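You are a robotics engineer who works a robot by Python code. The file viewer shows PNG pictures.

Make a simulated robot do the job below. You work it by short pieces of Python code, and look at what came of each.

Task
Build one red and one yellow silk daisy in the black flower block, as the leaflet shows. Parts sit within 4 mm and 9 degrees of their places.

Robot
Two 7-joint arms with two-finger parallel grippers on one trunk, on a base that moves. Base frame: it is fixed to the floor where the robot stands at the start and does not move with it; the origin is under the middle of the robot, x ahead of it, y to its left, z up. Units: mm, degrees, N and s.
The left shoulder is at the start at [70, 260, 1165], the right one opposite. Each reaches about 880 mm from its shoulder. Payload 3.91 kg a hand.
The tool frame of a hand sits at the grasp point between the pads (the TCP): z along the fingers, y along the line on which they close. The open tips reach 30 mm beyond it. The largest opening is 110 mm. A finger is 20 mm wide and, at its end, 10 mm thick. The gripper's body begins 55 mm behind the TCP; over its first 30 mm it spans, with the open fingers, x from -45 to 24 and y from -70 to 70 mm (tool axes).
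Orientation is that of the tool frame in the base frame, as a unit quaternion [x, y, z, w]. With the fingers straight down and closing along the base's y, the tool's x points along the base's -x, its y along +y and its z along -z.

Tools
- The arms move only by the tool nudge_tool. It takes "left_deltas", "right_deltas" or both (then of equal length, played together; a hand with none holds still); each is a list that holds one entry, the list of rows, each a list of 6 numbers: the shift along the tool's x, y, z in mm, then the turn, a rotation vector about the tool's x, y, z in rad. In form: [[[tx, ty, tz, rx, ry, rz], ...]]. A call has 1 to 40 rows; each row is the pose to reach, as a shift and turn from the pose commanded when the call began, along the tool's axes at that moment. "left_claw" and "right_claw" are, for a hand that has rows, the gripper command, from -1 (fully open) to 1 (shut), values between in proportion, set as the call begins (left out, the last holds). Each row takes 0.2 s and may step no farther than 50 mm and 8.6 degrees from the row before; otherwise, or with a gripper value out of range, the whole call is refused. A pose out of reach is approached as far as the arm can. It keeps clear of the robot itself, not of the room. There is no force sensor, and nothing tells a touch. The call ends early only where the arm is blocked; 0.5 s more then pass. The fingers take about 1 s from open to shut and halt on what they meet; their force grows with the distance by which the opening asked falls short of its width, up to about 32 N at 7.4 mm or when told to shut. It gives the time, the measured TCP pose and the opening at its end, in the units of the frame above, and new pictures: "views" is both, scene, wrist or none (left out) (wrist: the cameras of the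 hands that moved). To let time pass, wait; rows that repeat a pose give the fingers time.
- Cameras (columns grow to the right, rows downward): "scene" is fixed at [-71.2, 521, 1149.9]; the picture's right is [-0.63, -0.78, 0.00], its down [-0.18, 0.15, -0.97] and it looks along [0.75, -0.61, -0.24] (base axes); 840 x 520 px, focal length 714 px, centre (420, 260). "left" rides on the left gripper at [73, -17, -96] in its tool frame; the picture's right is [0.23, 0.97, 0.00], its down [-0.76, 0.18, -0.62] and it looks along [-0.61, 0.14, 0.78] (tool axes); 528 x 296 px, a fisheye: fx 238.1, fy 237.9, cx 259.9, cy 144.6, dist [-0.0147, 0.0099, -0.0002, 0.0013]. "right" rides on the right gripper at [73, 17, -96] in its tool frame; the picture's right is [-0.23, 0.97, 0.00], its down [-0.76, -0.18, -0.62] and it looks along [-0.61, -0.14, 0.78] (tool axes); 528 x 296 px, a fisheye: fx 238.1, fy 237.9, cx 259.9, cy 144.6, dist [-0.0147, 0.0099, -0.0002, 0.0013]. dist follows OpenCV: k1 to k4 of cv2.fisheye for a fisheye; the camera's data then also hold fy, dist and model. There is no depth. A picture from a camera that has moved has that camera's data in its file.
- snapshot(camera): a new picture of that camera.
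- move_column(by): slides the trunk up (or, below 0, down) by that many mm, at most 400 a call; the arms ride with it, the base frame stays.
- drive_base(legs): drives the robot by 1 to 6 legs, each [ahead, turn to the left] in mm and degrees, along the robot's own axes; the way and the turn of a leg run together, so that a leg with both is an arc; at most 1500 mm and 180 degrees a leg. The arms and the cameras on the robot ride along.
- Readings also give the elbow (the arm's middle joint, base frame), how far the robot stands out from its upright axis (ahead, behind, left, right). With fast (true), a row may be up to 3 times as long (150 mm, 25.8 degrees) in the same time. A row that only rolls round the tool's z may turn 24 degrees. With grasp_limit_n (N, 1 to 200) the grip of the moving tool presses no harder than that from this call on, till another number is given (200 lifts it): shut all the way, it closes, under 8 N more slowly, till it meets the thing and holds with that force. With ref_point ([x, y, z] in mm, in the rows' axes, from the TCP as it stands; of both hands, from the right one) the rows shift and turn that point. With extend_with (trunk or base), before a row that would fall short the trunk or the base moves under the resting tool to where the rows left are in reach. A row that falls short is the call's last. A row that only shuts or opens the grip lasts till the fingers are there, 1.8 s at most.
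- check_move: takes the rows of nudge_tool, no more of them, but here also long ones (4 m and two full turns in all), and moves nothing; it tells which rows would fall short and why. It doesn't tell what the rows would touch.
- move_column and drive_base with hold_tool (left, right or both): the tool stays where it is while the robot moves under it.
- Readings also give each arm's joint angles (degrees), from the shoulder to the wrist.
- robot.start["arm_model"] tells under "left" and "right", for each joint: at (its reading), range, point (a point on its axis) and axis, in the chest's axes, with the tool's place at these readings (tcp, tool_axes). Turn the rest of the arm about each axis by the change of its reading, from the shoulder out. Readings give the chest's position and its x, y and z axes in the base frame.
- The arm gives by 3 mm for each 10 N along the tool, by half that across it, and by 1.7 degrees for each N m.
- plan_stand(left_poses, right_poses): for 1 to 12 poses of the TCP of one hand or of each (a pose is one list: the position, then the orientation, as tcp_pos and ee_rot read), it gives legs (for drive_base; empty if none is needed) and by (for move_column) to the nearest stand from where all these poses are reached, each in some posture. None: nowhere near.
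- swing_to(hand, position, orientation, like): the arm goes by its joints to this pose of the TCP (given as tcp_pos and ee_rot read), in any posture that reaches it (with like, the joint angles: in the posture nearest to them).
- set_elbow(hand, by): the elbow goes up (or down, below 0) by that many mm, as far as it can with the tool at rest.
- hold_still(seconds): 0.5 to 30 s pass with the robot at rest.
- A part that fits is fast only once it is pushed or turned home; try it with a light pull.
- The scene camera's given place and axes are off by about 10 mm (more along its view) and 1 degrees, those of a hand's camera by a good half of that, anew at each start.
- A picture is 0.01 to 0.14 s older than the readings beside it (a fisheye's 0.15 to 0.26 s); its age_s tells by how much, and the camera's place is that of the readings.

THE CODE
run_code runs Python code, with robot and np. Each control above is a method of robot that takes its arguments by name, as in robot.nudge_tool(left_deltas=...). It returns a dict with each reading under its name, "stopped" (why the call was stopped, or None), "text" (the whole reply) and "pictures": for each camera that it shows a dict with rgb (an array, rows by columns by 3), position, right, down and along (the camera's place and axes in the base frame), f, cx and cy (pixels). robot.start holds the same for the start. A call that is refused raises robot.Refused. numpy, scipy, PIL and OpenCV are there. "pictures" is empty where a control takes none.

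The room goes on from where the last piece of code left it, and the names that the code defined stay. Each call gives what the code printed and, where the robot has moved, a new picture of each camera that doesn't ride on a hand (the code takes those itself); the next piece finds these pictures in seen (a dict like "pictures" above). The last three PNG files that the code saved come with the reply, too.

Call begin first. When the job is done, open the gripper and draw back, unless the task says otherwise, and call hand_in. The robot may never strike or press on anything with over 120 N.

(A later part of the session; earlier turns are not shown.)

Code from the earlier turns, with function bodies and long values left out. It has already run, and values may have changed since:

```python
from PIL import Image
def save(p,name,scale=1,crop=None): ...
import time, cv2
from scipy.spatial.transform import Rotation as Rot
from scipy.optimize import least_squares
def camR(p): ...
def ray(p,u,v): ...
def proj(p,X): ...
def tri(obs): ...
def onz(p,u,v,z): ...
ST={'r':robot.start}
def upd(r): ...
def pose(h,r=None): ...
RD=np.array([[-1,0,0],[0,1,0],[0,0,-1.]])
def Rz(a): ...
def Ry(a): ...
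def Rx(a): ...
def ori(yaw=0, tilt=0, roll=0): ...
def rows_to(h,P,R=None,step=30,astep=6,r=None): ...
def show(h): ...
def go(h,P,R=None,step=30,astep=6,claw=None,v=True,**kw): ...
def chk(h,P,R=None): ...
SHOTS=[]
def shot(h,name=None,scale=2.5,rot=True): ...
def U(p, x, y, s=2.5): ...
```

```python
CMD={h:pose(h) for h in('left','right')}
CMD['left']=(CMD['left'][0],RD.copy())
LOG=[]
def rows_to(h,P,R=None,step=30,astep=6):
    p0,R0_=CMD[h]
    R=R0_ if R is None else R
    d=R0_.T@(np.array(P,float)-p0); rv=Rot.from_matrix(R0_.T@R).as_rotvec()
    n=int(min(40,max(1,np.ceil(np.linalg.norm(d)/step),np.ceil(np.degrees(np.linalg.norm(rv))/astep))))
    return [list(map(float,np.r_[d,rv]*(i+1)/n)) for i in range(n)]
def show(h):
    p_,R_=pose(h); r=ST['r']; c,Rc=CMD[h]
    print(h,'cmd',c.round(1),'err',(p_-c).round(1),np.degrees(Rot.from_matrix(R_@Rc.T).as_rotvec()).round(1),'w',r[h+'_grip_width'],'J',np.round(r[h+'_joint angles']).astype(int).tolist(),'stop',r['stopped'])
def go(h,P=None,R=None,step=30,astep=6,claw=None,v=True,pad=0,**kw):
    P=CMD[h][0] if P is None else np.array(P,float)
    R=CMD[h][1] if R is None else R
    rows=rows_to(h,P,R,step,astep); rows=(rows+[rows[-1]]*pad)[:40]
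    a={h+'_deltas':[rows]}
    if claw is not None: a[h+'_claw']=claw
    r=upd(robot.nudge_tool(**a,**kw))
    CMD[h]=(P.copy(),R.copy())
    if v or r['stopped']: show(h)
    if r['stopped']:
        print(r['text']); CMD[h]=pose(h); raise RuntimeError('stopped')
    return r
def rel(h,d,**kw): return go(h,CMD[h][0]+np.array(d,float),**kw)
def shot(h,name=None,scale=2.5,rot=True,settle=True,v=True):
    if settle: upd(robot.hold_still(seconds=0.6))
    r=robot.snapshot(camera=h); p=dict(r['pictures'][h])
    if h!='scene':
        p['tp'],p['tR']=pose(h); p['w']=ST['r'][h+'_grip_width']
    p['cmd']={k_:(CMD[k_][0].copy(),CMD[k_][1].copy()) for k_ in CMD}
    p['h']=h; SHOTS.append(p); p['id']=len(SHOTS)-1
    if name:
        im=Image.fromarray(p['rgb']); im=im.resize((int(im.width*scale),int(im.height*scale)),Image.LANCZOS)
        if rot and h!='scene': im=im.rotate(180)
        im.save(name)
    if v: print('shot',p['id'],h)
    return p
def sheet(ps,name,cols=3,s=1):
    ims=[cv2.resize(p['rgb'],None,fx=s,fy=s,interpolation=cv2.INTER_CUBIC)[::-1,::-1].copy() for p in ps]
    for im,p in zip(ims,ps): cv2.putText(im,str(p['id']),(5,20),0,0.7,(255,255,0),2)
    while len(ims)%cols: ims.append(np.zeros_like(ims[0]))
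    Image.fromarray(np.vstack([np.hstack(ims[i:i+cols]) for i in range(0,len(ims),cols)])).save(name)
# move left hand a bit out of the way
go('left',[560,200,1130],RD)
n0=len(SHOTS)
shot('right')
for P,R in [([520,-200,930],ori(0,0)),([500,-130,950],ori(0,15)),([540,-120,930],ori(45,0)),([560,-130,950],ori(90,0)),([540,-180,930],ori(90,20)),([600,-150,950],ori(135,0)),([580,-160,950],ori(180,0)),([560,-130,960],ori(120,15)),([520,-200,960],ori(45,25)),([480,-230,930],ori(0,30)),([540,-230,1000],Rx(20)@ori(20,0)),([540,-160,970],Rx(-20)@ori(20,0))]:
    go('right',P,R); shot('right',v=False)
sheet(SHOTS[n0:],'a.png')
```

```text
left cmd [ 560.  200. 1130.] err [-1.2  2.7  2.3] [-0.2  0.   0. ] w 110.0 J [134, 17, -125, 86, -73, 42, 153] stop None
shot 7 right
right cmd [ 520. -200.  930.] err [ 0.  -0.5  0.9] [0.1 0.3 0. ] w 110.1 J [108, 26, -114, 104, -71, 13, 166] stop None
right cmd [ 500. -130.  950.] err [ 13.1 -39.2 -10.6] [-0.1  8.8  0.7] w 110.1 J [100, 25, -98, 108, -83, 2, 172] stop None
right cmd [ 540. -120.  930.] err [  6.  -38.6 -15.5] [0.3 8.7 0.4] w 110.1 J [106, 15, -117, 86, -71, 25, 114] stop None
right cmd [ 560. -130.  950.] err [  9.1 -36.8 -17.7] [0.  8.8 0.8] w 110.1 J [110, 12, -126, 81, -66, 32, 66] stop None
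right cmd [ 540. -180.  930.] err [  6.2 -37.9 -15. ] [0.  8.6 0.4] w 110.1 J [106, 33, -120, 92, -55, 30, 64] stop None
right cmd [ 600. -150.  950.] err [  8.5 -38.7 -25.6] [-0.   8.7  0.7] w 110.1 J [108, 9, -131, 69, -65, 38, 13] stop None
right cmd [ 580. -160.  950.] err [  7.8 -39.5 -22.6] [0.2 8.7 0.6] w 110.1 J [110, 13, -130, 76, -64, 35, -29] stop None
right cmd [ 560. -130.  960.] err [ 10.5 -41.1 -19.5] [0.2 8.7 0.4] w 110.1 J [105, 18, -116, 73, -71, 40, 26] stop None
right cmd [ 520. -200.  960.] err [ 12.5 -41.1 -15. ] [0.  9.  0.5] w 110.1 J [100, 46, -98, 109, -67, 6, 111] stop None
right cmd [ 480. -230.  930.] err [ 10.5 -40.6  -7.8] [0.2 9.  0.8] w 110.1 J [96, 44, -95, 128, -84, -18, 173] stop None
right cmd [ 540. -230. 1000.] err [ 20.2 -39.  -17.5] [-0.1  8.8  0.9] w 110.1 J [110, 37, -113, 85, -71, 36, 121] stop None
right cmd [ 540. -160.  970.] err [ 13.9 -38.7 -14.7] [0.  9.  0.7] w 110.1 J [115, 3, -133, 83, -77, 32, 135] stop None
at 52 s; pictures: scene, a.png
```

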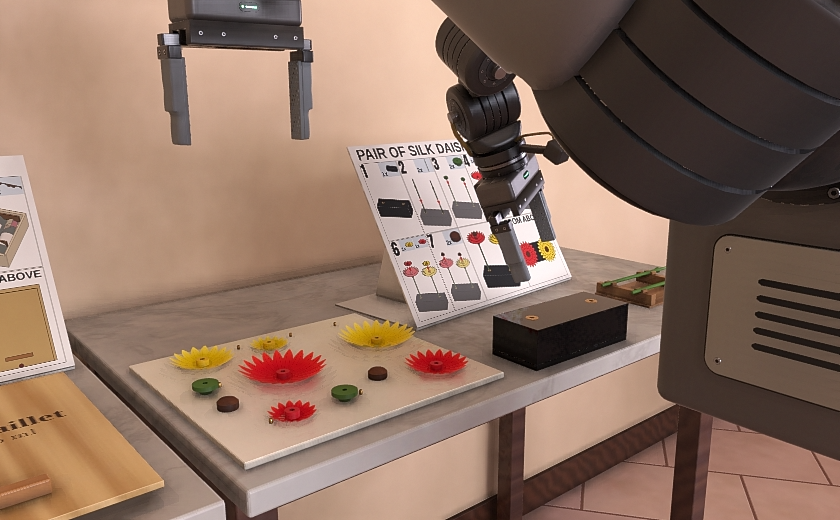

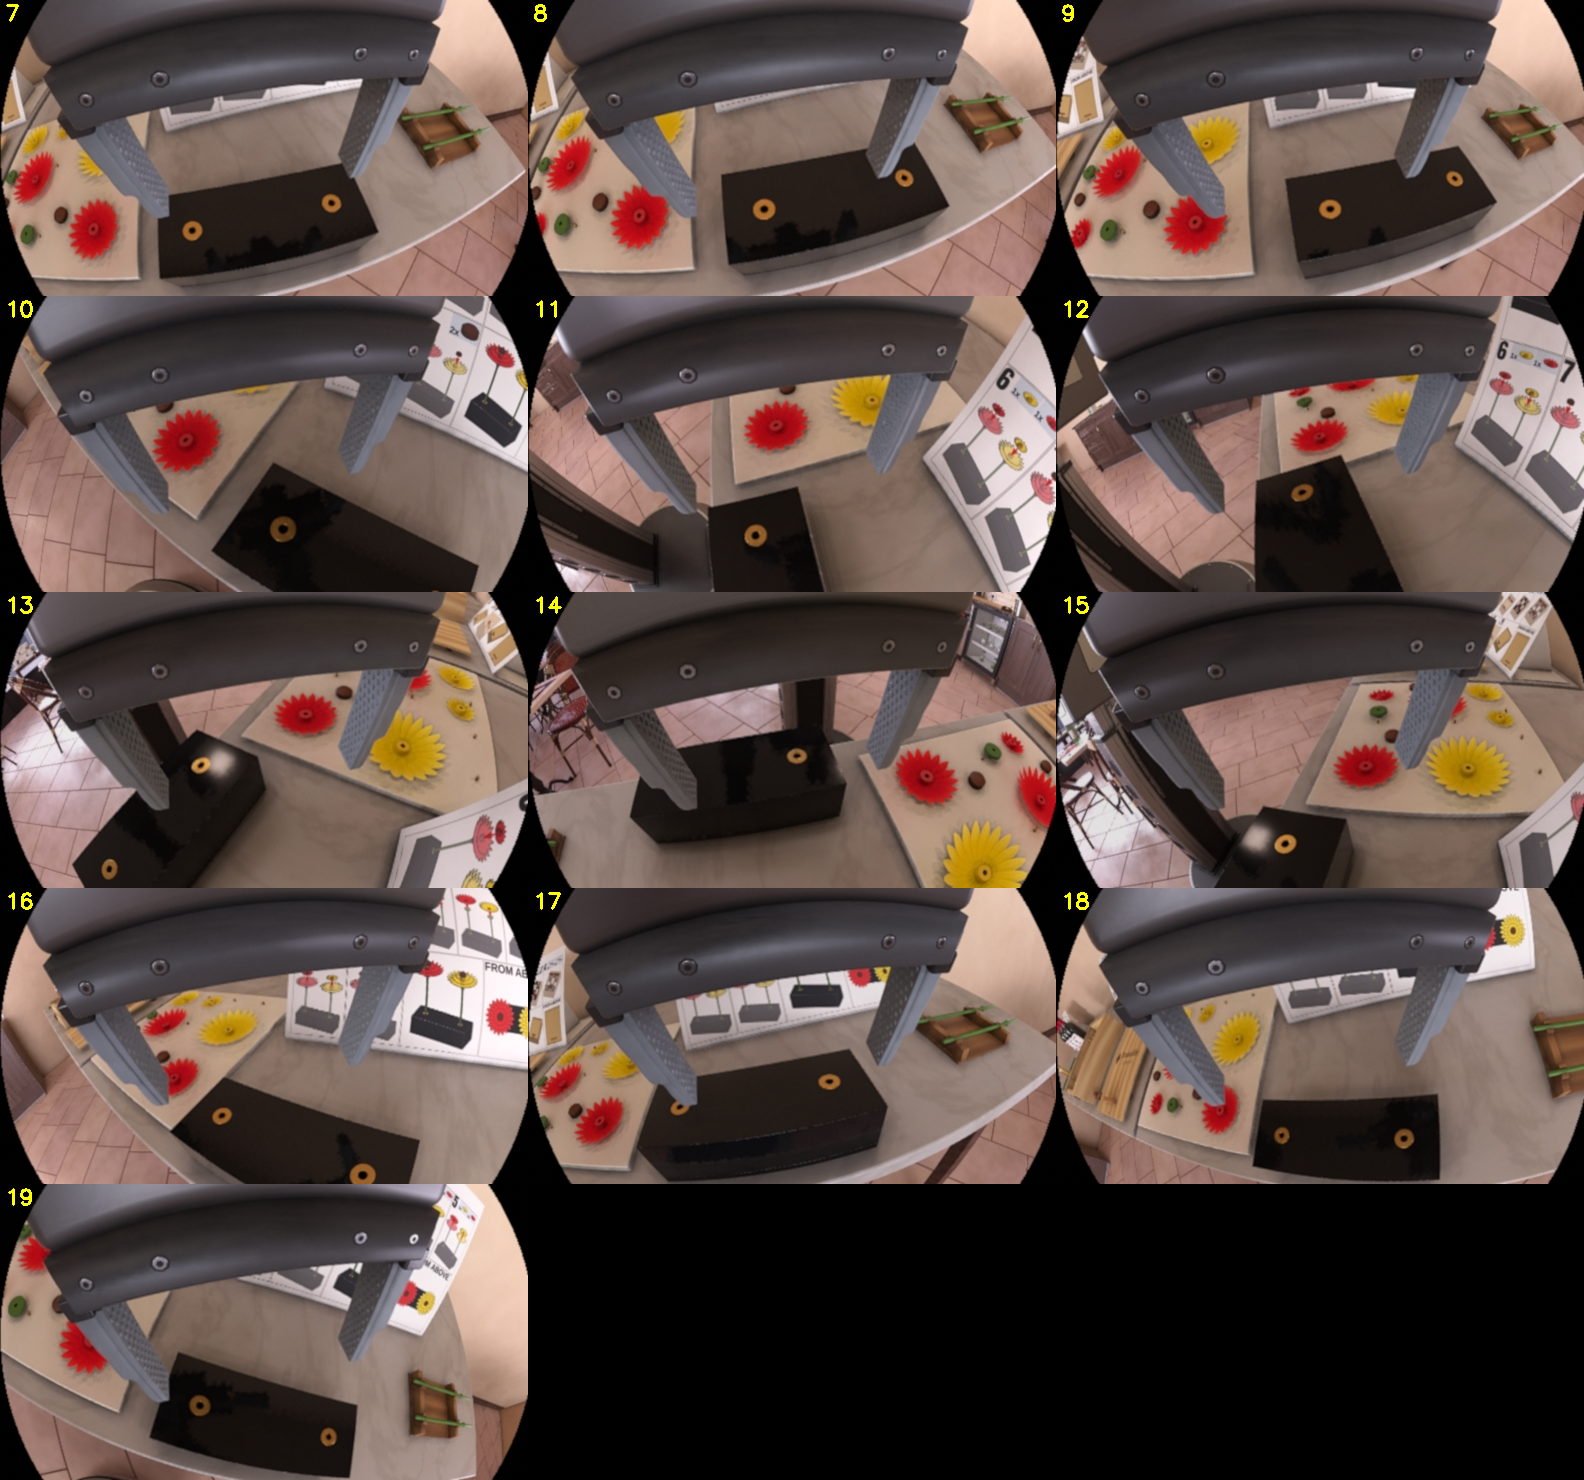

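```python
def fitD(ps,h):
    # rigid D with reading ~ D*cmd
    def f(x):
        Rm=Rot.from_rotvec(x[3:]).as_matrix(); o=[]
        for p in ps:
            c,Rc=p['cmd'][h]
            o+=list((Rm@c+x[:3]-p['tp'])/1.0)+list(np.degrees(Rot.from_matrix(Rm@Rc@p['tR'].T).as_rotvec())/0.15)
        return np.array(o)
    s=least_squares(f,np.zeros(6)); print('res',np.std(s.fun.reshape(-1,6),0).round(2))
    return s.x[:3],Rot.from_rotvec(s.x[3:]).as_matrix()
t,Rm=fitD(SHOTS[9:20],'right')
for p in SHOTS[9:20]:
    c,Rc=p['cmd']['right']; p['cmd']['right']=(Rm@c+t,Rm@Rc)
CMD['right']=(Rm@CMD['right'][0]+t,Rm@CMD['right'][1])
show('right')
for p in SHOTS[7:20]:
    c,Rc=p['cmd']['right']
    print(p['id'],(p['tp']-c).round(1),(Rc.T@(p['position']-c)).round(1),(p['tR'].T@(p['position']-p['tp'])).round(1))
def go(h,P=None,R=None,step=30,astep=6,claw=None,v=True,pad=0,tol=6,check=True,**kw):
    P=CMD[h][0] if P is None else np.array(P,float)
    R=CMD[h][1] if R is None else R
    rows=rows_to(h,P,R,step,astep)
    if check:
        tx=robot.check_move(**{h+'_deltas':[rows]})['text']
        if not tx.startswith('every row is in reach'): raise RuntimeError(tx)
    rows=(rows+[rows[-1]]*pad)[:40]
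    a={h+'_deltas':[rows]}
    if claw is not None: a[h+'_claw']=claw
    r=upd(robot.nudge_tool(**a,**kw))
    CMD[h]=(P.copy(),R.copy())
    p_,R_=pose(h)
    bad=r['stopped'] or np.linalg.norm(p_-P)>tol or Rot.from_matrix(R_@R.T).magnitude()>np.radians(2) or 'short' in r['text']
    if v or bad: show(h)
    if bad:
        print(r['text']); raise RuntimeError('off track')
    return r
def resync(h):
    upd(robot.hold_still(seconds=1)); CMD[h]=pose(h)
go('right',[480,-400,1050],ori(0,0))
print(ST['r']['text'])
```

```text
res [1.39 1.26 1.09 0.85 0.83 0.93]
right cmd [ 553.4 -199.2  953.4] err [0.5 0.6 1.9] [-0.   0.1  0.1] w 110.1 J [115, 3, -133, 83, -77, 32, 135] stop None
7 [ 0.  -0.1  0.1] [ 71.8  15.3 -96.3] [ 71.8  15.4 -96.2]
8 [ 0.  -0.8  0.9] [ 71.6  16.4 -97.1] [ 72.2  17.4 -95.7]
9 [ 2.8  1.6 -1.4] [ 71.1  17.1 -94.9] [ 73.7  15.3 -96.6]
10 [-0.7  0.4  0.1] [ 72.6  17.6 -95.9] [ 72.   16.9 -96.2]
11 [-0.6  2.1  1.5] [ 73.2  17.4 -95.9] [ 75.4  16.5 -94.4]
12 [-1.3  1.   1.3] [ 71.9  16.8 -97. ] [ 73.5  14.9 -96.2]
13 [-1.1 -0.2 -0.2] [ 72.7  17.9 -96.1] [ 73.5  16.9 -96.4]
14 [-2.  -0.8 -0.2] [ 72.1  19.3 -96.2] [ 74.2  18.2 -96.7]
15 [-0.8 -2.1 -0. ] [ 74.4  18.6 -96. ] [ 72.9  16.6 -95.9]
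16 [ 0.3 -1.8 -1.6] [ 73.3  14.9 -96.3] [ 72.1  16.6 -97.1]
17 [ 1.8 -0.9 -0.9] [ 71.2  15.7 -95.7] [ 73.   17.  -96.8]
18 [ 1.2 -0.1 -0.5] [ 72.3  16.4 -95. ] [ 73.4  17.  -95.4]
19 [0.5 0.6 1.9] [ 73.2  15.7 -97.6] [ 73.4  16.1 -95.5]
right cmd [ 480. -400. 1050.] err [-2.8 -2.3  2.4] [ 0.  -0.2  0.1] w 110.1 J [136, 48, -131, 108, -78, 26, 141] stop None
time_s: 54.0
left_tcp_pos: [559.2, 199.9, 1130.6]
left_ee_rot: [0.0, 1.0, -0.001, 0.0]
left_grip_width: 110.0
left_joint angles: [133.9, 16.4, -125.4, 85.7, -73.6, 43.1, 152.3]
left_elbow: [346.9, 341.7, 1404.7]
right_tcp_pos: [477.2, -402.3, 1052.4]
right_ee_rot: [-0.001, 1.0, 0.0, 0.002]
right_grip_width: 110.1
right_joint angles: [136.5, 48.4, -130.8, 107.6, -78.1, 26.4, 141.1]
right_elbow: [268.0, -526.9, 1340.7]
right joints allow a turn about the tool's z of: [30.0, -310.0]
trunk travel left (down, up): [-670.0, 270.0]
robot x, y, heading: [-1.6, -0.2, 0.1]
stands out: [612.0, 284.0, 422.0, 611.0]
chest position: [-0.9, 0.2, 1159.3]
chest axes: [[1.0, 0.0, 0.0002], [0.0, 1.0, 0.0004], [-0.0002, -0.0004, 1.0]]
at 54 s; pictures: scene
```

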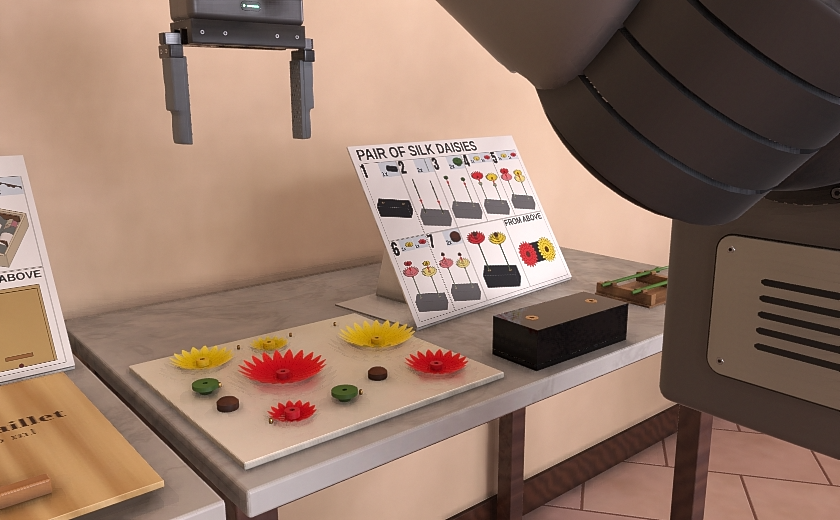

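```python
n1=len(SHOTS)
for P,R in [([600,150,960],ori(0,0)),([700,170,930],ori(0,0)),([720,40,930],ori(-30,0)),([580,50,920],ori(-20,0)),([560,-20,940],ori(-60,0)),([560,-100,950],ori(-90,0)),([540,-170,950],ori(-60,0)),([540,-150,940],ori(-90,25)),([600,-100,950],ori(-135,0)),([600,-30,950],ori(-180,0)),([600,30,950],ori(-120,20)),([560,0,950],Rx(-20)@ori(-45,20))]:
    try:
        go('left',P,R); shot('left',v=False)
    except RuntimeError as e:
        print(e)
        if 'off track' in str(e): break
sheet(SHOTS[n1:],'a.png')
```

```text
left cmd [600. 150. 960.] err [-0.8  1.4  1.4] [-0.1  0.1  0. ] w 110.0 J [113, 11, -122, 80, -66, 26, 158] stop None
left cmd [700. 170. 930.] err [ 1.6 -2.3 -1.4] [-0.1  0.1 -0.1] w 110.0 J [101, -5, -143, 34, -64, 50, 135] stop None
left hand would fall short: row 2, 3, 4, 5 (row 2: joint 3 at its end (1 is at the shoulder); short by 25.0 mm and 6.0 degrees; another posture of the arm reaches the last pose; with extend_with the robot looks for a place from which the rows are in reach)
left cmd [580.  50. 920.] err [ 0.3 -1.3 -1.3] [0.  0.2 0.1] w 110.0 J [106, 0, -117, 75, -68, 22, 145] stop None
left cmd [560. -20. 940.] err [ 1.4 -0.4 -1. ] [-0.1 -0.4 -0.3] w 110.0 J [111, -10, -122, 73, -62, 29, 114] stop None
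left cmd [ 560. -100.  950.] err [-1.4  0.2 -0.7] [ 0.2  0.1 -0. ] w 110.0 J [110, -24, -124, 54, -64, 39, 81] stop None
left hand would fall short: row 1, 2, 3, 4, 5 (row 1: joint 2 at its end (1 is at the shoulder); short by 12.0 mm and 5.0 degrees; no clear posture reaches the last pose from here; it does with the tool turned by [-13.0, -8.0, 0.0] degrees about the base axes; with extend_with the robot looks for a place from which the rows are in reach)
left cmd [ 540. -150.  940.] err [0.6 0.2 0. ] [-0.1  0.1 -0. ] w 110.0 J [101, -8, -107, 72, -50, 18, 89] stop None
left hand would fall short: row 7, 8, 9 (row 7: joint 2 at its end (1 is at the shoulder); short by 3.0 mm and 2.0 degrees; no clear posture reaches the last pose from here; it does with the base 100.0 mm ahead and 0.0 to the left; it does with the tool turned by [0.0, -15.0, 0.0] degrees about the base axes; with extend_with the robot looks for a place from which the rows are in reach)
left cmd [600. -30. 950.] err [0.7 2.7 0.7] [ 0.1  0.2 -0.1] w 110.0 J [111, -16, -129, 58, -60, 40, -13] stop None
left cmd [600.  30. 950.] err [ 1.3 -0.1 -0.9] [-0.1  0.  -0.2] w 110.0 J [101, 4, -107, 60, -71, 35, 30] stop None
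left cmd [560.   0. 950.] err [ 0.7 -1.3 -0.5] [0.2 0.1 0.2] w 110.0 J [85, 21, -79, 100, -64, -10, 122] stop None
at 79 s; pictures: scene, a.png
```

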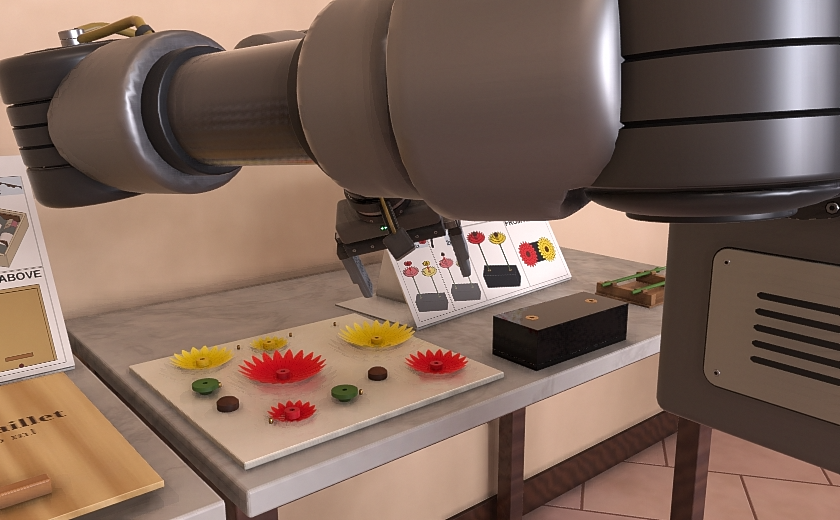

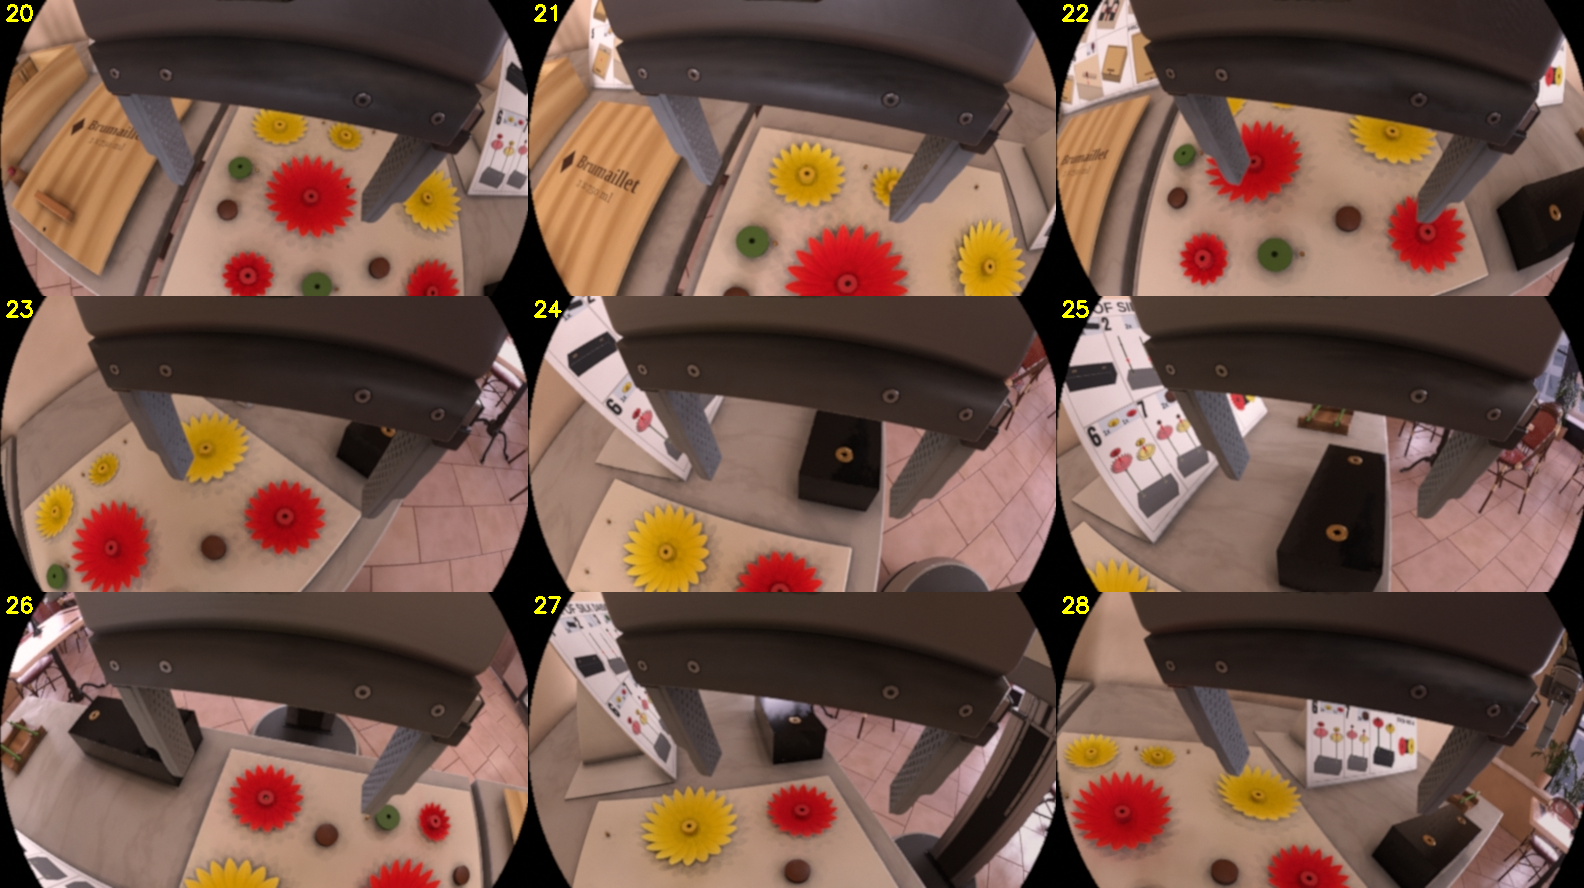

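```python
from scipy import ndimage as ndi
HE={}
for h in('left','right'):
    ps=[p for p in SHOTS[7:] if p['h']==h]
    Rm=Rot.from_matrix([camR(p)@p['tR'] for p in ps]).mean().as_matrix() # rows: cam axes in tool
    t=np.mean([p['tR'].T@(p['position']-p['tp']) for p in ps],0)
    print(h,t.round(2),Rm.round(4))
    HE[h]=(t,Rm)
# nominal
HE['left']=(np.array([73,-17,-96.]),HE['left'][1]); HE['right']=(np.array([73,17,-96.]),HE['right'][1])
HE0={h:HE[h] for h in HE}
def toolpose(p):
    # tool pose that the picture's camera data stand for
    t,Rm=HE0[p['h']]
    Rc=Rot.from_matrix(camR(p)).as_matrix()
    Rt=Rc.T@Rm
    return p['position']-Rt@t,Rt
def cam(p,tp=None):
    q=dict(p)
    if p['h']=='scene': return q
    P,R=tp if tp is not None else p.get('fit') or toolpose(p)
    t,Rm=HE[p['h']]
    q['position']=P+R@t; A=Rm@R.T
    q['right'],q['down'],q['along']=A
    return q
def plane_img(q,C,e1,e2,half,res,half2=None):
    half2=half2 or half
    g=np.arange(-half,half+1e-6,res); g2=np.arange(-half2,half2+1e-6,res)
    X=np.asarray(C,float)+g[None,:,None]*np.asarray(e1,float)+g2[:,None,None]*np.asarray(e2,float)
    uv=proj(q,X).astype(np.float32)
    return cv2.remap(q['rgb'],uv[...,0],uv[...,1],cv2.INTER_CUBIC)
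def ortho(q,C,half,res,half2=None): # right=-y, down=-x
    return plane_img(q,C,[0,-1,0],[-1,0,0],half,res,half2)
def mask_of(h):
    m=np.zeros((296,528),np.uint8)
    if h=='right': pts=[(0,0),(528,0),(528,40),(440,60),(410,100),(385,152),(357,182),(345,180),(335,155),(358,84),(130,122),(172,185),(172,222),(150,220),(75,145),(50,120),(0,60)]
    else: pts=[(0,0),(528,0),(528,80),(485,110),(465,150),(410,205),(370,228),(356,222),(360,185),(392,132),(170,103),(198,155),(195,185),(175,190),(140,150),(115,100),(70,40)]
    cv2.fillPoly(m,[np.array(pts,np.int32)],1); m=m[::-1,::-1]
    vv,uu=np.mgrid[:296,:528]
    return (m==0)&(np.hypot(uu-260,vv-145)<255)&(vv>5)
MASK={h:mask_of(h) for h in HE}
F={'hL':[531,-173,855],'hR':[531,-297,855],'rM':[563,-34,815],'rL':[663,128,814],'rS':[558,173,815],'yL':[697,-39,815],'yM':[769,186,815],'yS':[772,90,815],'g1':[562,104,816],'g2':[683,219,816]}
F={n:np.array(v,float) for n,v in F.items()}
def detect(q,C,search,res=0.25,sig=2.0):
    half=search+12
    im=ortho(q,C,half,res).astype(np.float32)
    g=im.max(2)
    dog=ndi.gaussian_filter(g,2.0*sig/res)-ndi.gaussian_filter(g,sig*0.8/res)
    n=g.shape[0];c=(n-1)/2; yy,xx=np.mgrid[:n,:n]
    dog2=np.where(np.hypot(xx-c,yy-c)*res<search,dog,-1e9)
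    i,j=np.unravel_index(dog2.argmax(),dog.shape)
    X=C+np.array([-(i-c)*res,-(j-c)*res,0])
    return X,dog[i,j],im.astype(np.uint8),(j,i)
def collect(ps,names,search,name=None):
    obs=[];tiles=[]
    for p in ps:
        q=cam(p)
        for n in names:
            u,v=proj(q,F[n])
            if not(0<=u<527 and 0<=v<295) or not MASK[p['h']][int(v),int(u)]: continue
            d=F[n]-q['position']; D=np.linalg.norm(d)
            if D>330 or -d[2]/D<0.55: continue
            X,sc,im,(j,i)=detect(q,F[n],search)
            uv=proj(q,X); obs.append((p['id'],n,uv,sc))
            im=im.copy(); cv2.drawMarker(im,(int(j),int(i)),(0,255,255),cv2.MARKER_CROSS,8,1); im=cv2.resize(im,(120,120))
            cv2.putText(im,f"{len(obs)-1}:{p['id']}{n}",(2,12),0,0.4,(255,255,255),1); tiles.append(im)
    if name:
        while len(tiles)%13: tiles.append(np.zeros_like(tiles[0]))
        Image.fromarray(np.vstack([np.hstack(tiles[i:i+13]) for i in range(0,len(tiles),13)])).save(name)
    return obs
obs=collect(SHOTS[7:],list(F),12,'a.png')
```

```text
left [ 72.7  -16.86 -95.18] [[ 2.274e-01  9.738e-01  5.000e-04]
 [-7.618e-01  1.782e-01 -6.228e-01]
 [-6.066e-01  1.412e-01  7.824e-01]]
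right [ 73.16  16.52 -96.08] [[-2.274e-01  9.738e-01 -2.000e-04]
 [-7.614e-01 -1.779e-01 -6.234e-01]
 [-6.071e-01 -1.416e-01  7.819e-01]]
at 79 s; pictures: a.png
```

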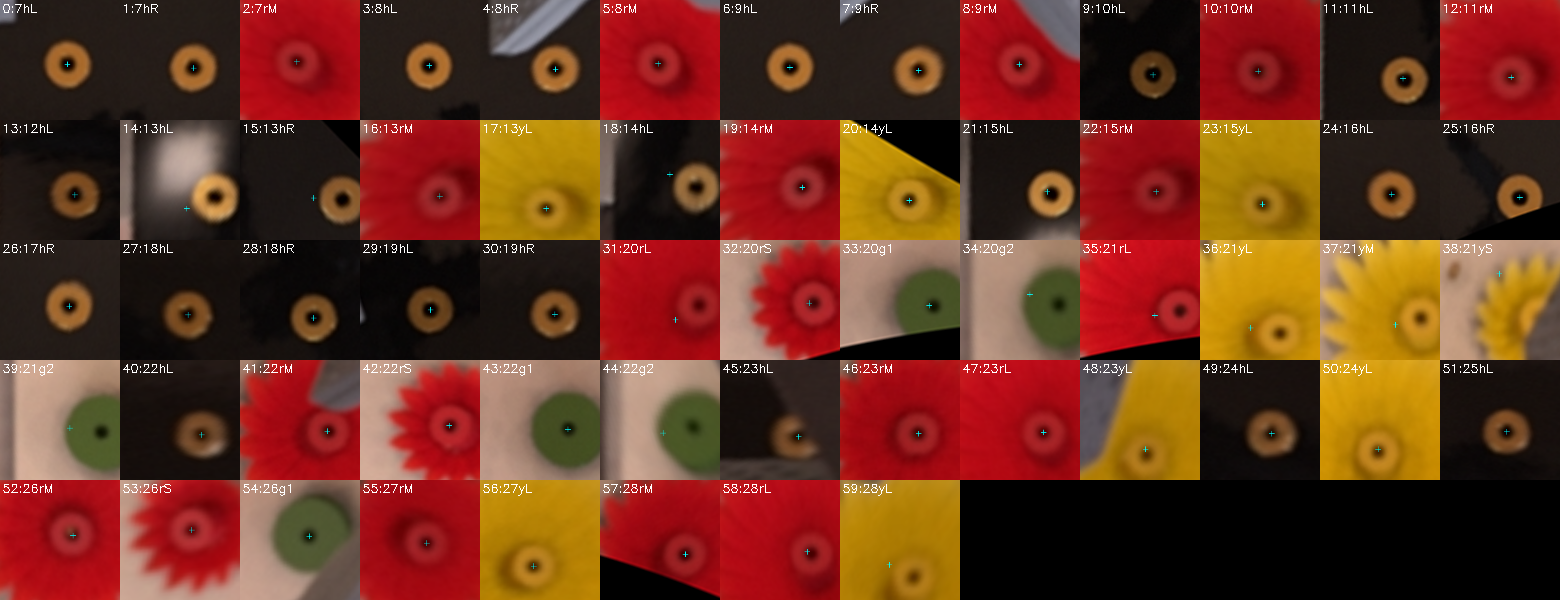

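```python
def BA(obs,names,sp=0.8,sr=0.12,su=0.3,fix_he=False,verbose=True):
    ids=sorted({o[0] for o in obs}); hs=['left','right']
    TP={i:toolpose(SHOTS[i]) for i in ids}
    def unpack(x):
        he={}
        for a_,h in enumerate(hs):
            base=HE[h] if fix_he else HE0[h]
            he[h]=(base[0]+x[6*a_:6*a_+3],base[1]@Rot.from_rotvec(np.radians(x[6*a_+3:6*a_+6])).as_matrix().T)
        o=12; Fx={n:F[n]+x[o+3*j:o+3*j+3] for j,n in enumerate(names)}; o+=3*len(names)
        tp={i:(TP[i][0]+x[o+6*j:o+6*j+3],Rot.from_rotvec(np.radians(x[o+6*j+3:o+6*j+6])).as_matrix()@TP[i][1]) for j,i in enumerate(ids)}
        return he,Fx,tp,x[o:].reshape(-1,6)
    def f(x):
        he,Fx,tp,dx=unpack(x); r=[]
        qs={}
        for i in ids:
            q=dict(SHOTS[i]); t,Rm=he[q['h']]; P,R=tp[i]
            q['position']=P+R@t; q['right'],q['down'],q['along']=Rm@R.T; qs[i]=q
        for i,n,uv,sc in obs: r+=list((proj(qs[i],Fx[n])-uv)/su)
        r+=list((dx/np.array([sp]*3+[sr]*3)).ravel())
        r+=list(x[:12]/(np.array([6,6,6,.8,.8,.8]*2)*(1e-3 if fix_he else 1)))
        r+=list(x[12:12+3*len(names)]/30)
        return np.array(r)
    s=least_squares(f,np.zeros(12+3*len(names)+6*len(ids)),loss='soft_l1',f_scale=2,max_nfev=60)
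    he,Fx,tp,dx=unpack(s.x)
    e=np.linalg.norm(s.fun[:2*len(obs)].reshape(-1,2),axis=1)*su
    cov=np.linalg.pinv(s.jac.T@s.jac); sd=np.sqrt(np.diag(cov))
    if verbose:
        print('HE',s.x[:12].round(2),'\nsd',sd[:12].round(2)); print('px',np.median(e).round(2),[(j,e[j].round(1)) for j in range(len(e)) if e[j]>0.8])
        print('pose dev',dx.std(0).round(2))
        for j,n in enumerate(names): print(n,Fx[n].round(1),sd[12+3*j:15+3*j].round(1))
    return he,Fx,tp,e
bad={14,15,18,21,31,34,35,36,37,38,39,44,59,45,48,33,32,58}
he,Fx,tp,e=BA([o for j,o in enumerate(obs) if j not in bad],list(F))
HE.update(he);F.update(Fx)
for n in('yM','yS','g2'): F[n]=F[n]+(Fx['rL']-np.array([663,128,814]))
obs=collect(SHOTS[7:],list(F),6,'a.png')
```

```text
HE [-4.17  4.31 -0.8   0.16  0.02  0.09 -1.94 -3.96  3.72  0.08 -0.1   0.51] 
sd [1.97 1.13 1.43 0.22 0.51 0.24 1.08 0.98 1.22 0.17 0.27 0.19]
px 0.09 []
pose dev [0.6  0.38 0.41 0.02 0.02 0.02]
hL [ 529.2 -181.5  855.8] [0.4 0.4 1. ]
hR [ 526.5 -304.9  856.5] [0.7 0.7 1. ]
rM [562.4 -42.5 817.5] [0.4 0.4 1.2]
rL [665.3 117.7 811.7] [16.1  9.1 23.8]
rS [559.9 162.3 818.3] [1.1 1.4 1.8]
yL [687.6 -42.7 816.8] [0.6 0.7 1.3]
yM [769. 186. 815.] [30. 30. 30.]
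yS [772.  90. 815.] [30. 30. 30.]
g1 [562.   94.4 820.6] [0.8 0.9 1.6]
g2 [683. 219. 816.] [30. 30. 30.]
at 79 s; pictures: a.png
```

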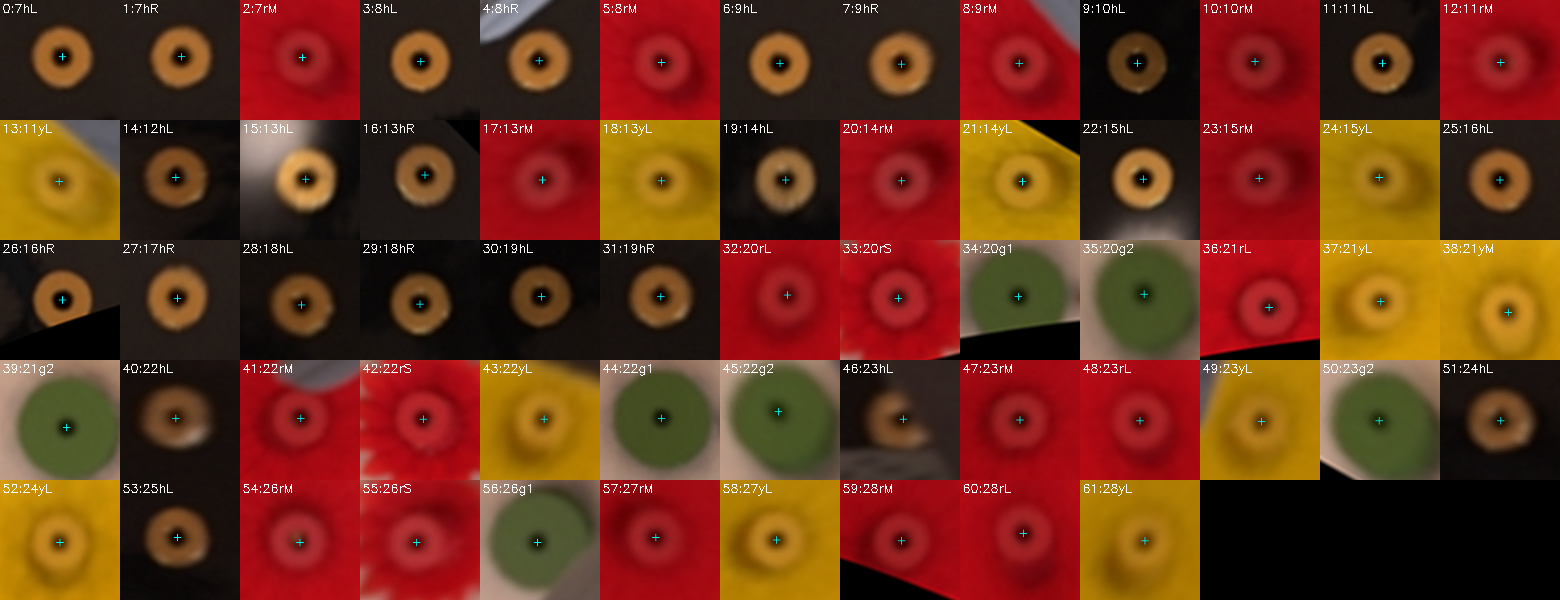

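```python
good=[o for j,o in enumerate(obs) if j not in(46,)]
he,Fx,tp,e=BA(good,list(F),su=0.2)
HE.update(he);F.update(Fx)
for h in HE:
    ids=[i for i in tp if SHOTS[i]['h']==h]
    for nm,g in(('pic',lambda p:toolpose(p)[0]),('tcp',lambda p:p['tp']),('cmd',lambda p:p['cmd'][h][0])):
        d=np.array([tp[i][0]-g(SHOTS[i]) for i in ids]); print(h,nm,d.mean(0).round(2),d.std(0).round(2))
def toolcam(p):
    return cam(p,(np.zeros(3),np.eye(3)))
def draw(q,polys,name,s=4,crop=None,rot=True,col=(0,255,255)):
    im=cv2.resize(q['rgb'],None,fx=s,fy=s,interpolation=cv2.INTER_CUBIC)
    for P in polys:
        P=np.atleast_2d(np.array(P,float))
        if len(P)==1:
            u=(proj(q,P[0])+0.5)*s-0.5; cv2.drawMarker(im,tuple(np.round(u).astype(int).tolist()),col,cv2.MARKER_CROSS,9,1); continue
        Q=np.vstack([np.linspace(P[i],P[i+1],6) for i in range(len(P)-1)])
        u=(proj(q,Q)+0.5)*s-0.5
        cv2.polylines(im,[np.round(u*16).astype(np.int32)],False,col,1,cv2.LINE_AA,4)
    if rot and q['h']!='scene': im=im[::-1,::-1]
    if crop: im=im[crop[1]*s:crop[3]*s,crop[0]*s:crop[2]*s]
    im=np.ascontiguousarray(im)
    if name: Image.fromarray(im).save(name)
    return im
def fingers(w):
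    return [[[-10,sg*w/2,-30],[-10,sg*w/2,30],[10,sg*w/2,30],[10,sg*w/2,-30]] for sg in(1,-1)]+[[[10,sg*w/2,30],[10,sg*(w/2+10),30],[10,sg*(w/2+10),0]] for sg in(1,-1)]
draw(toolcam(SHOTS[4]),fingers(110),'a.png',4,(70,60,440,240));draw(toolcam(SHOTS[21]),fingers(110),'b.png',4,(100,70,470,250));
```

```text
HE [-5.69  4.7  -1.92  0.18  0.4   0.18 -1.85 -5.35  3.82 -0.14 -0.15  0.48] 
sd [0.69 0.59 1.05 0.11 0.15 0.13 0.68 0.49 1.01 0.08 0.16 0.13]
px 0.06 []
pose dev [0.69 0.46 0.45 0.03 0.02 0.04]
hL [ 529.5 -182.1  855.8] [0.3 0.3 0.9]
hR [ 527.1 -305.7  855.6] [0.5 0.5 0.9]
rM [562.7 -42.5 817.8] [0.3 0.3 0.9]
rL [662.6 116.1 818.1] [0.6 0.5 1.1]
rS [560.2 163.1 818.1] [0.6 0.6 1.2]
yL [687.4 -43.3 817.4] [0.4 0.4 1. ]
yM [769.2 173.4 811.2] [16.1  2.3 25.3]
yS [774.3  79.7 812.7] [30. 30. 30.]
g1 [562.5  94.9 820.7] [0.5 0.5 1.1]
g2 [682.1 205.3 820.8] [0.8 0.8 1.3]
left pic [-0.05 -0.08  0.07] [0.48 0.41 0.45]
left tcp [ 0.04 -0.59 -0.75] [0.58 0.94 0.53]
left cmd [ 0.5  -0.96 -1.32] [0.74 0.95 0.85]
right pic [ 0.06  0.04 -0.04] [0.8  0.48 0.45]
right tcp [ 0.55 -0.47  0.01] [0.77 0.97 0.72]
right cmd [ 0.55 -0.54  0.09] [1.16 0.61 0.76]
at 79 s; pictures: a.png, b.png
```

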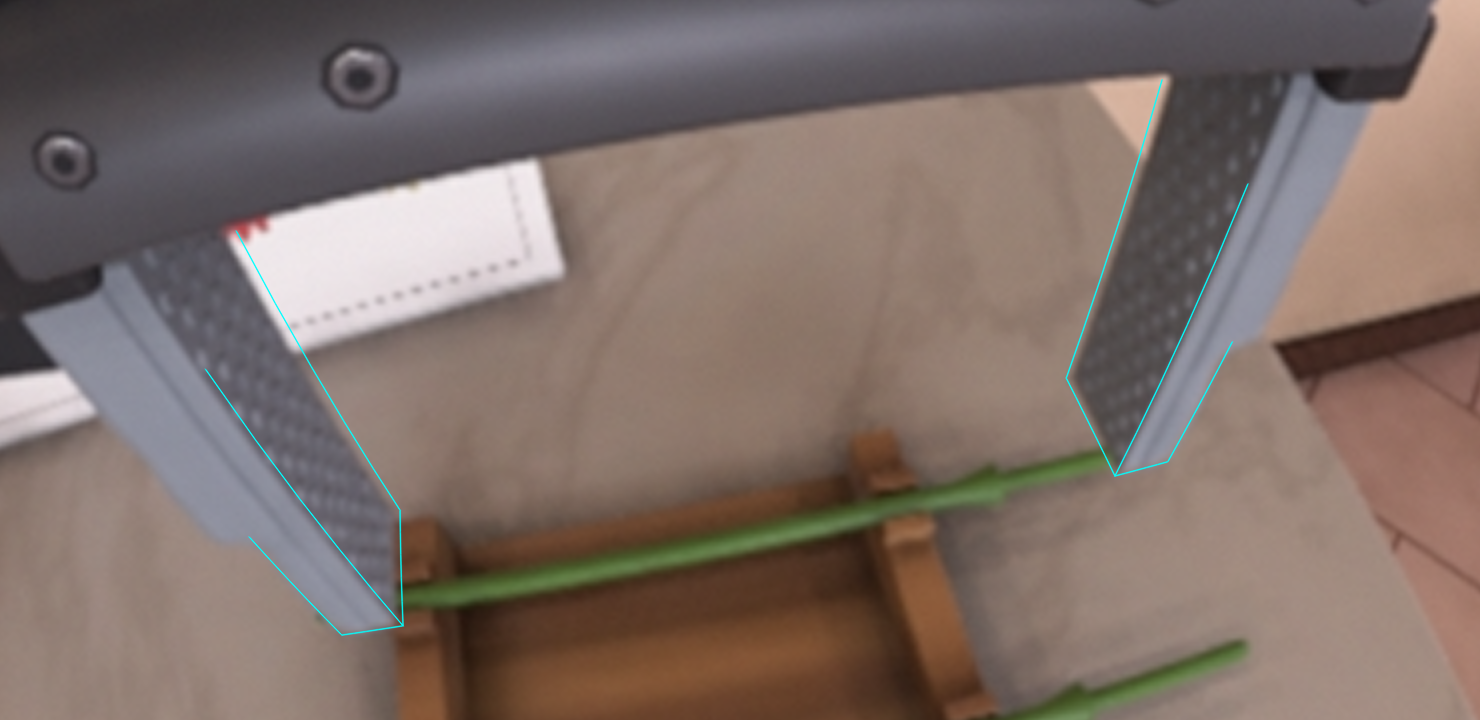

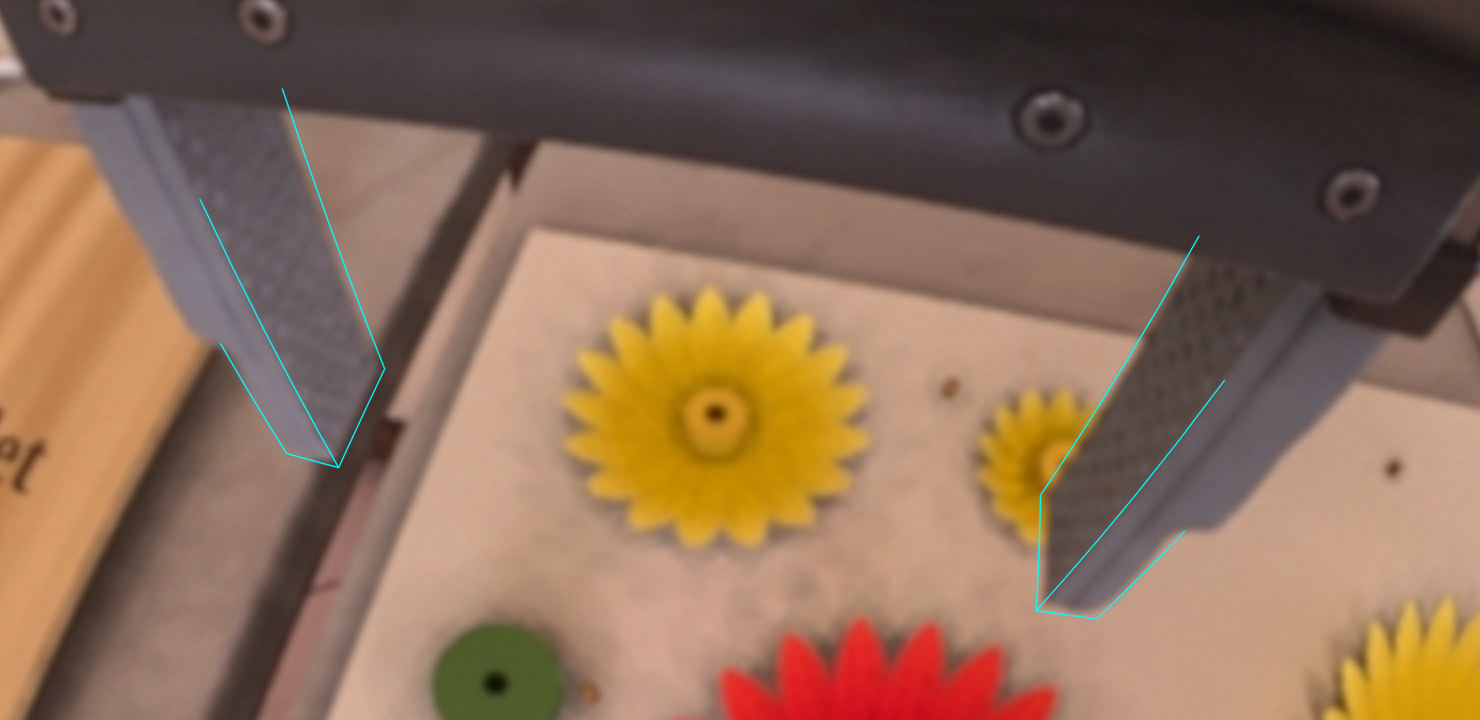

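```python
go('left',[520,60,960],ori(-20,0))
go('left',[510,60,875],ori(-20,45))
p=shot('left')
draw(cam(p),[],'a.png',4,(80,90,480,296))
go('left',[560,150,1000],ori(-20,0))
go('right',[570,-580,915],ori(0,10)); s1=shot('right')
go('right',[625,-570,905],ori(0,0)); s2=shot('right')
go('right',[570,-540,900],ori(0,30)); s3=shot('right')
ims=[ortho(cam(p),[610,-590,828],130,0.25,50) for p in (s1,s2,s3)]
Image.fromarray(np.vstack(ims)).save('b.png')
draw(cam(s3),[],'c.png',4,(80,90,480,296));
```

```text
left cmd [520.  60. 960.] err [-0.7  0.1  0.6] [-0.1  0.1  0.1] w 110.0 J [110, 7, -109, 94, -73, 19, 157] stop None
left cmd [510.  60. 875.] err [ 1.5  1.3 -1.5] [-0.1  0.2 -0.2] w 110.0 J [81, 17, -94, 123, -83, -55, 172] stop None
shot 29 left
left cmd [ 560.  150. 1000.] err [-0.2  1.1  1.4] [-0.1  0.2 -0. ] w 110.0 J [117, 16, -115, 90, -72, 26, 143] stop None
right cmd [ 570. -580.  915.] err [ 0.5 -3.7 -0.4] [ 0.  -0.1 -0.1] w 110.1 J [111, 57, -126, 70, -66, 15, 104] stop None
shot 30 right
right cmd [ 625. -570.  905.] err [-0.5 -0.9  3.2] [ 0.1 -0.3 -0.1] w 110.1 J [101, 32, -144, 32, -68, 45, 95] stop None
shot 31 right
right cmd [ 570. -540.  900.] err [-2.8 -0.1  0.8] [ 0.2 -0.  -0.3] w 110.1 J [104, 72, -114, 95, -51, -8, 112] stop None
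shot 32 right
at 94 s; pictures: scene, a.png, b.png, c.png
```

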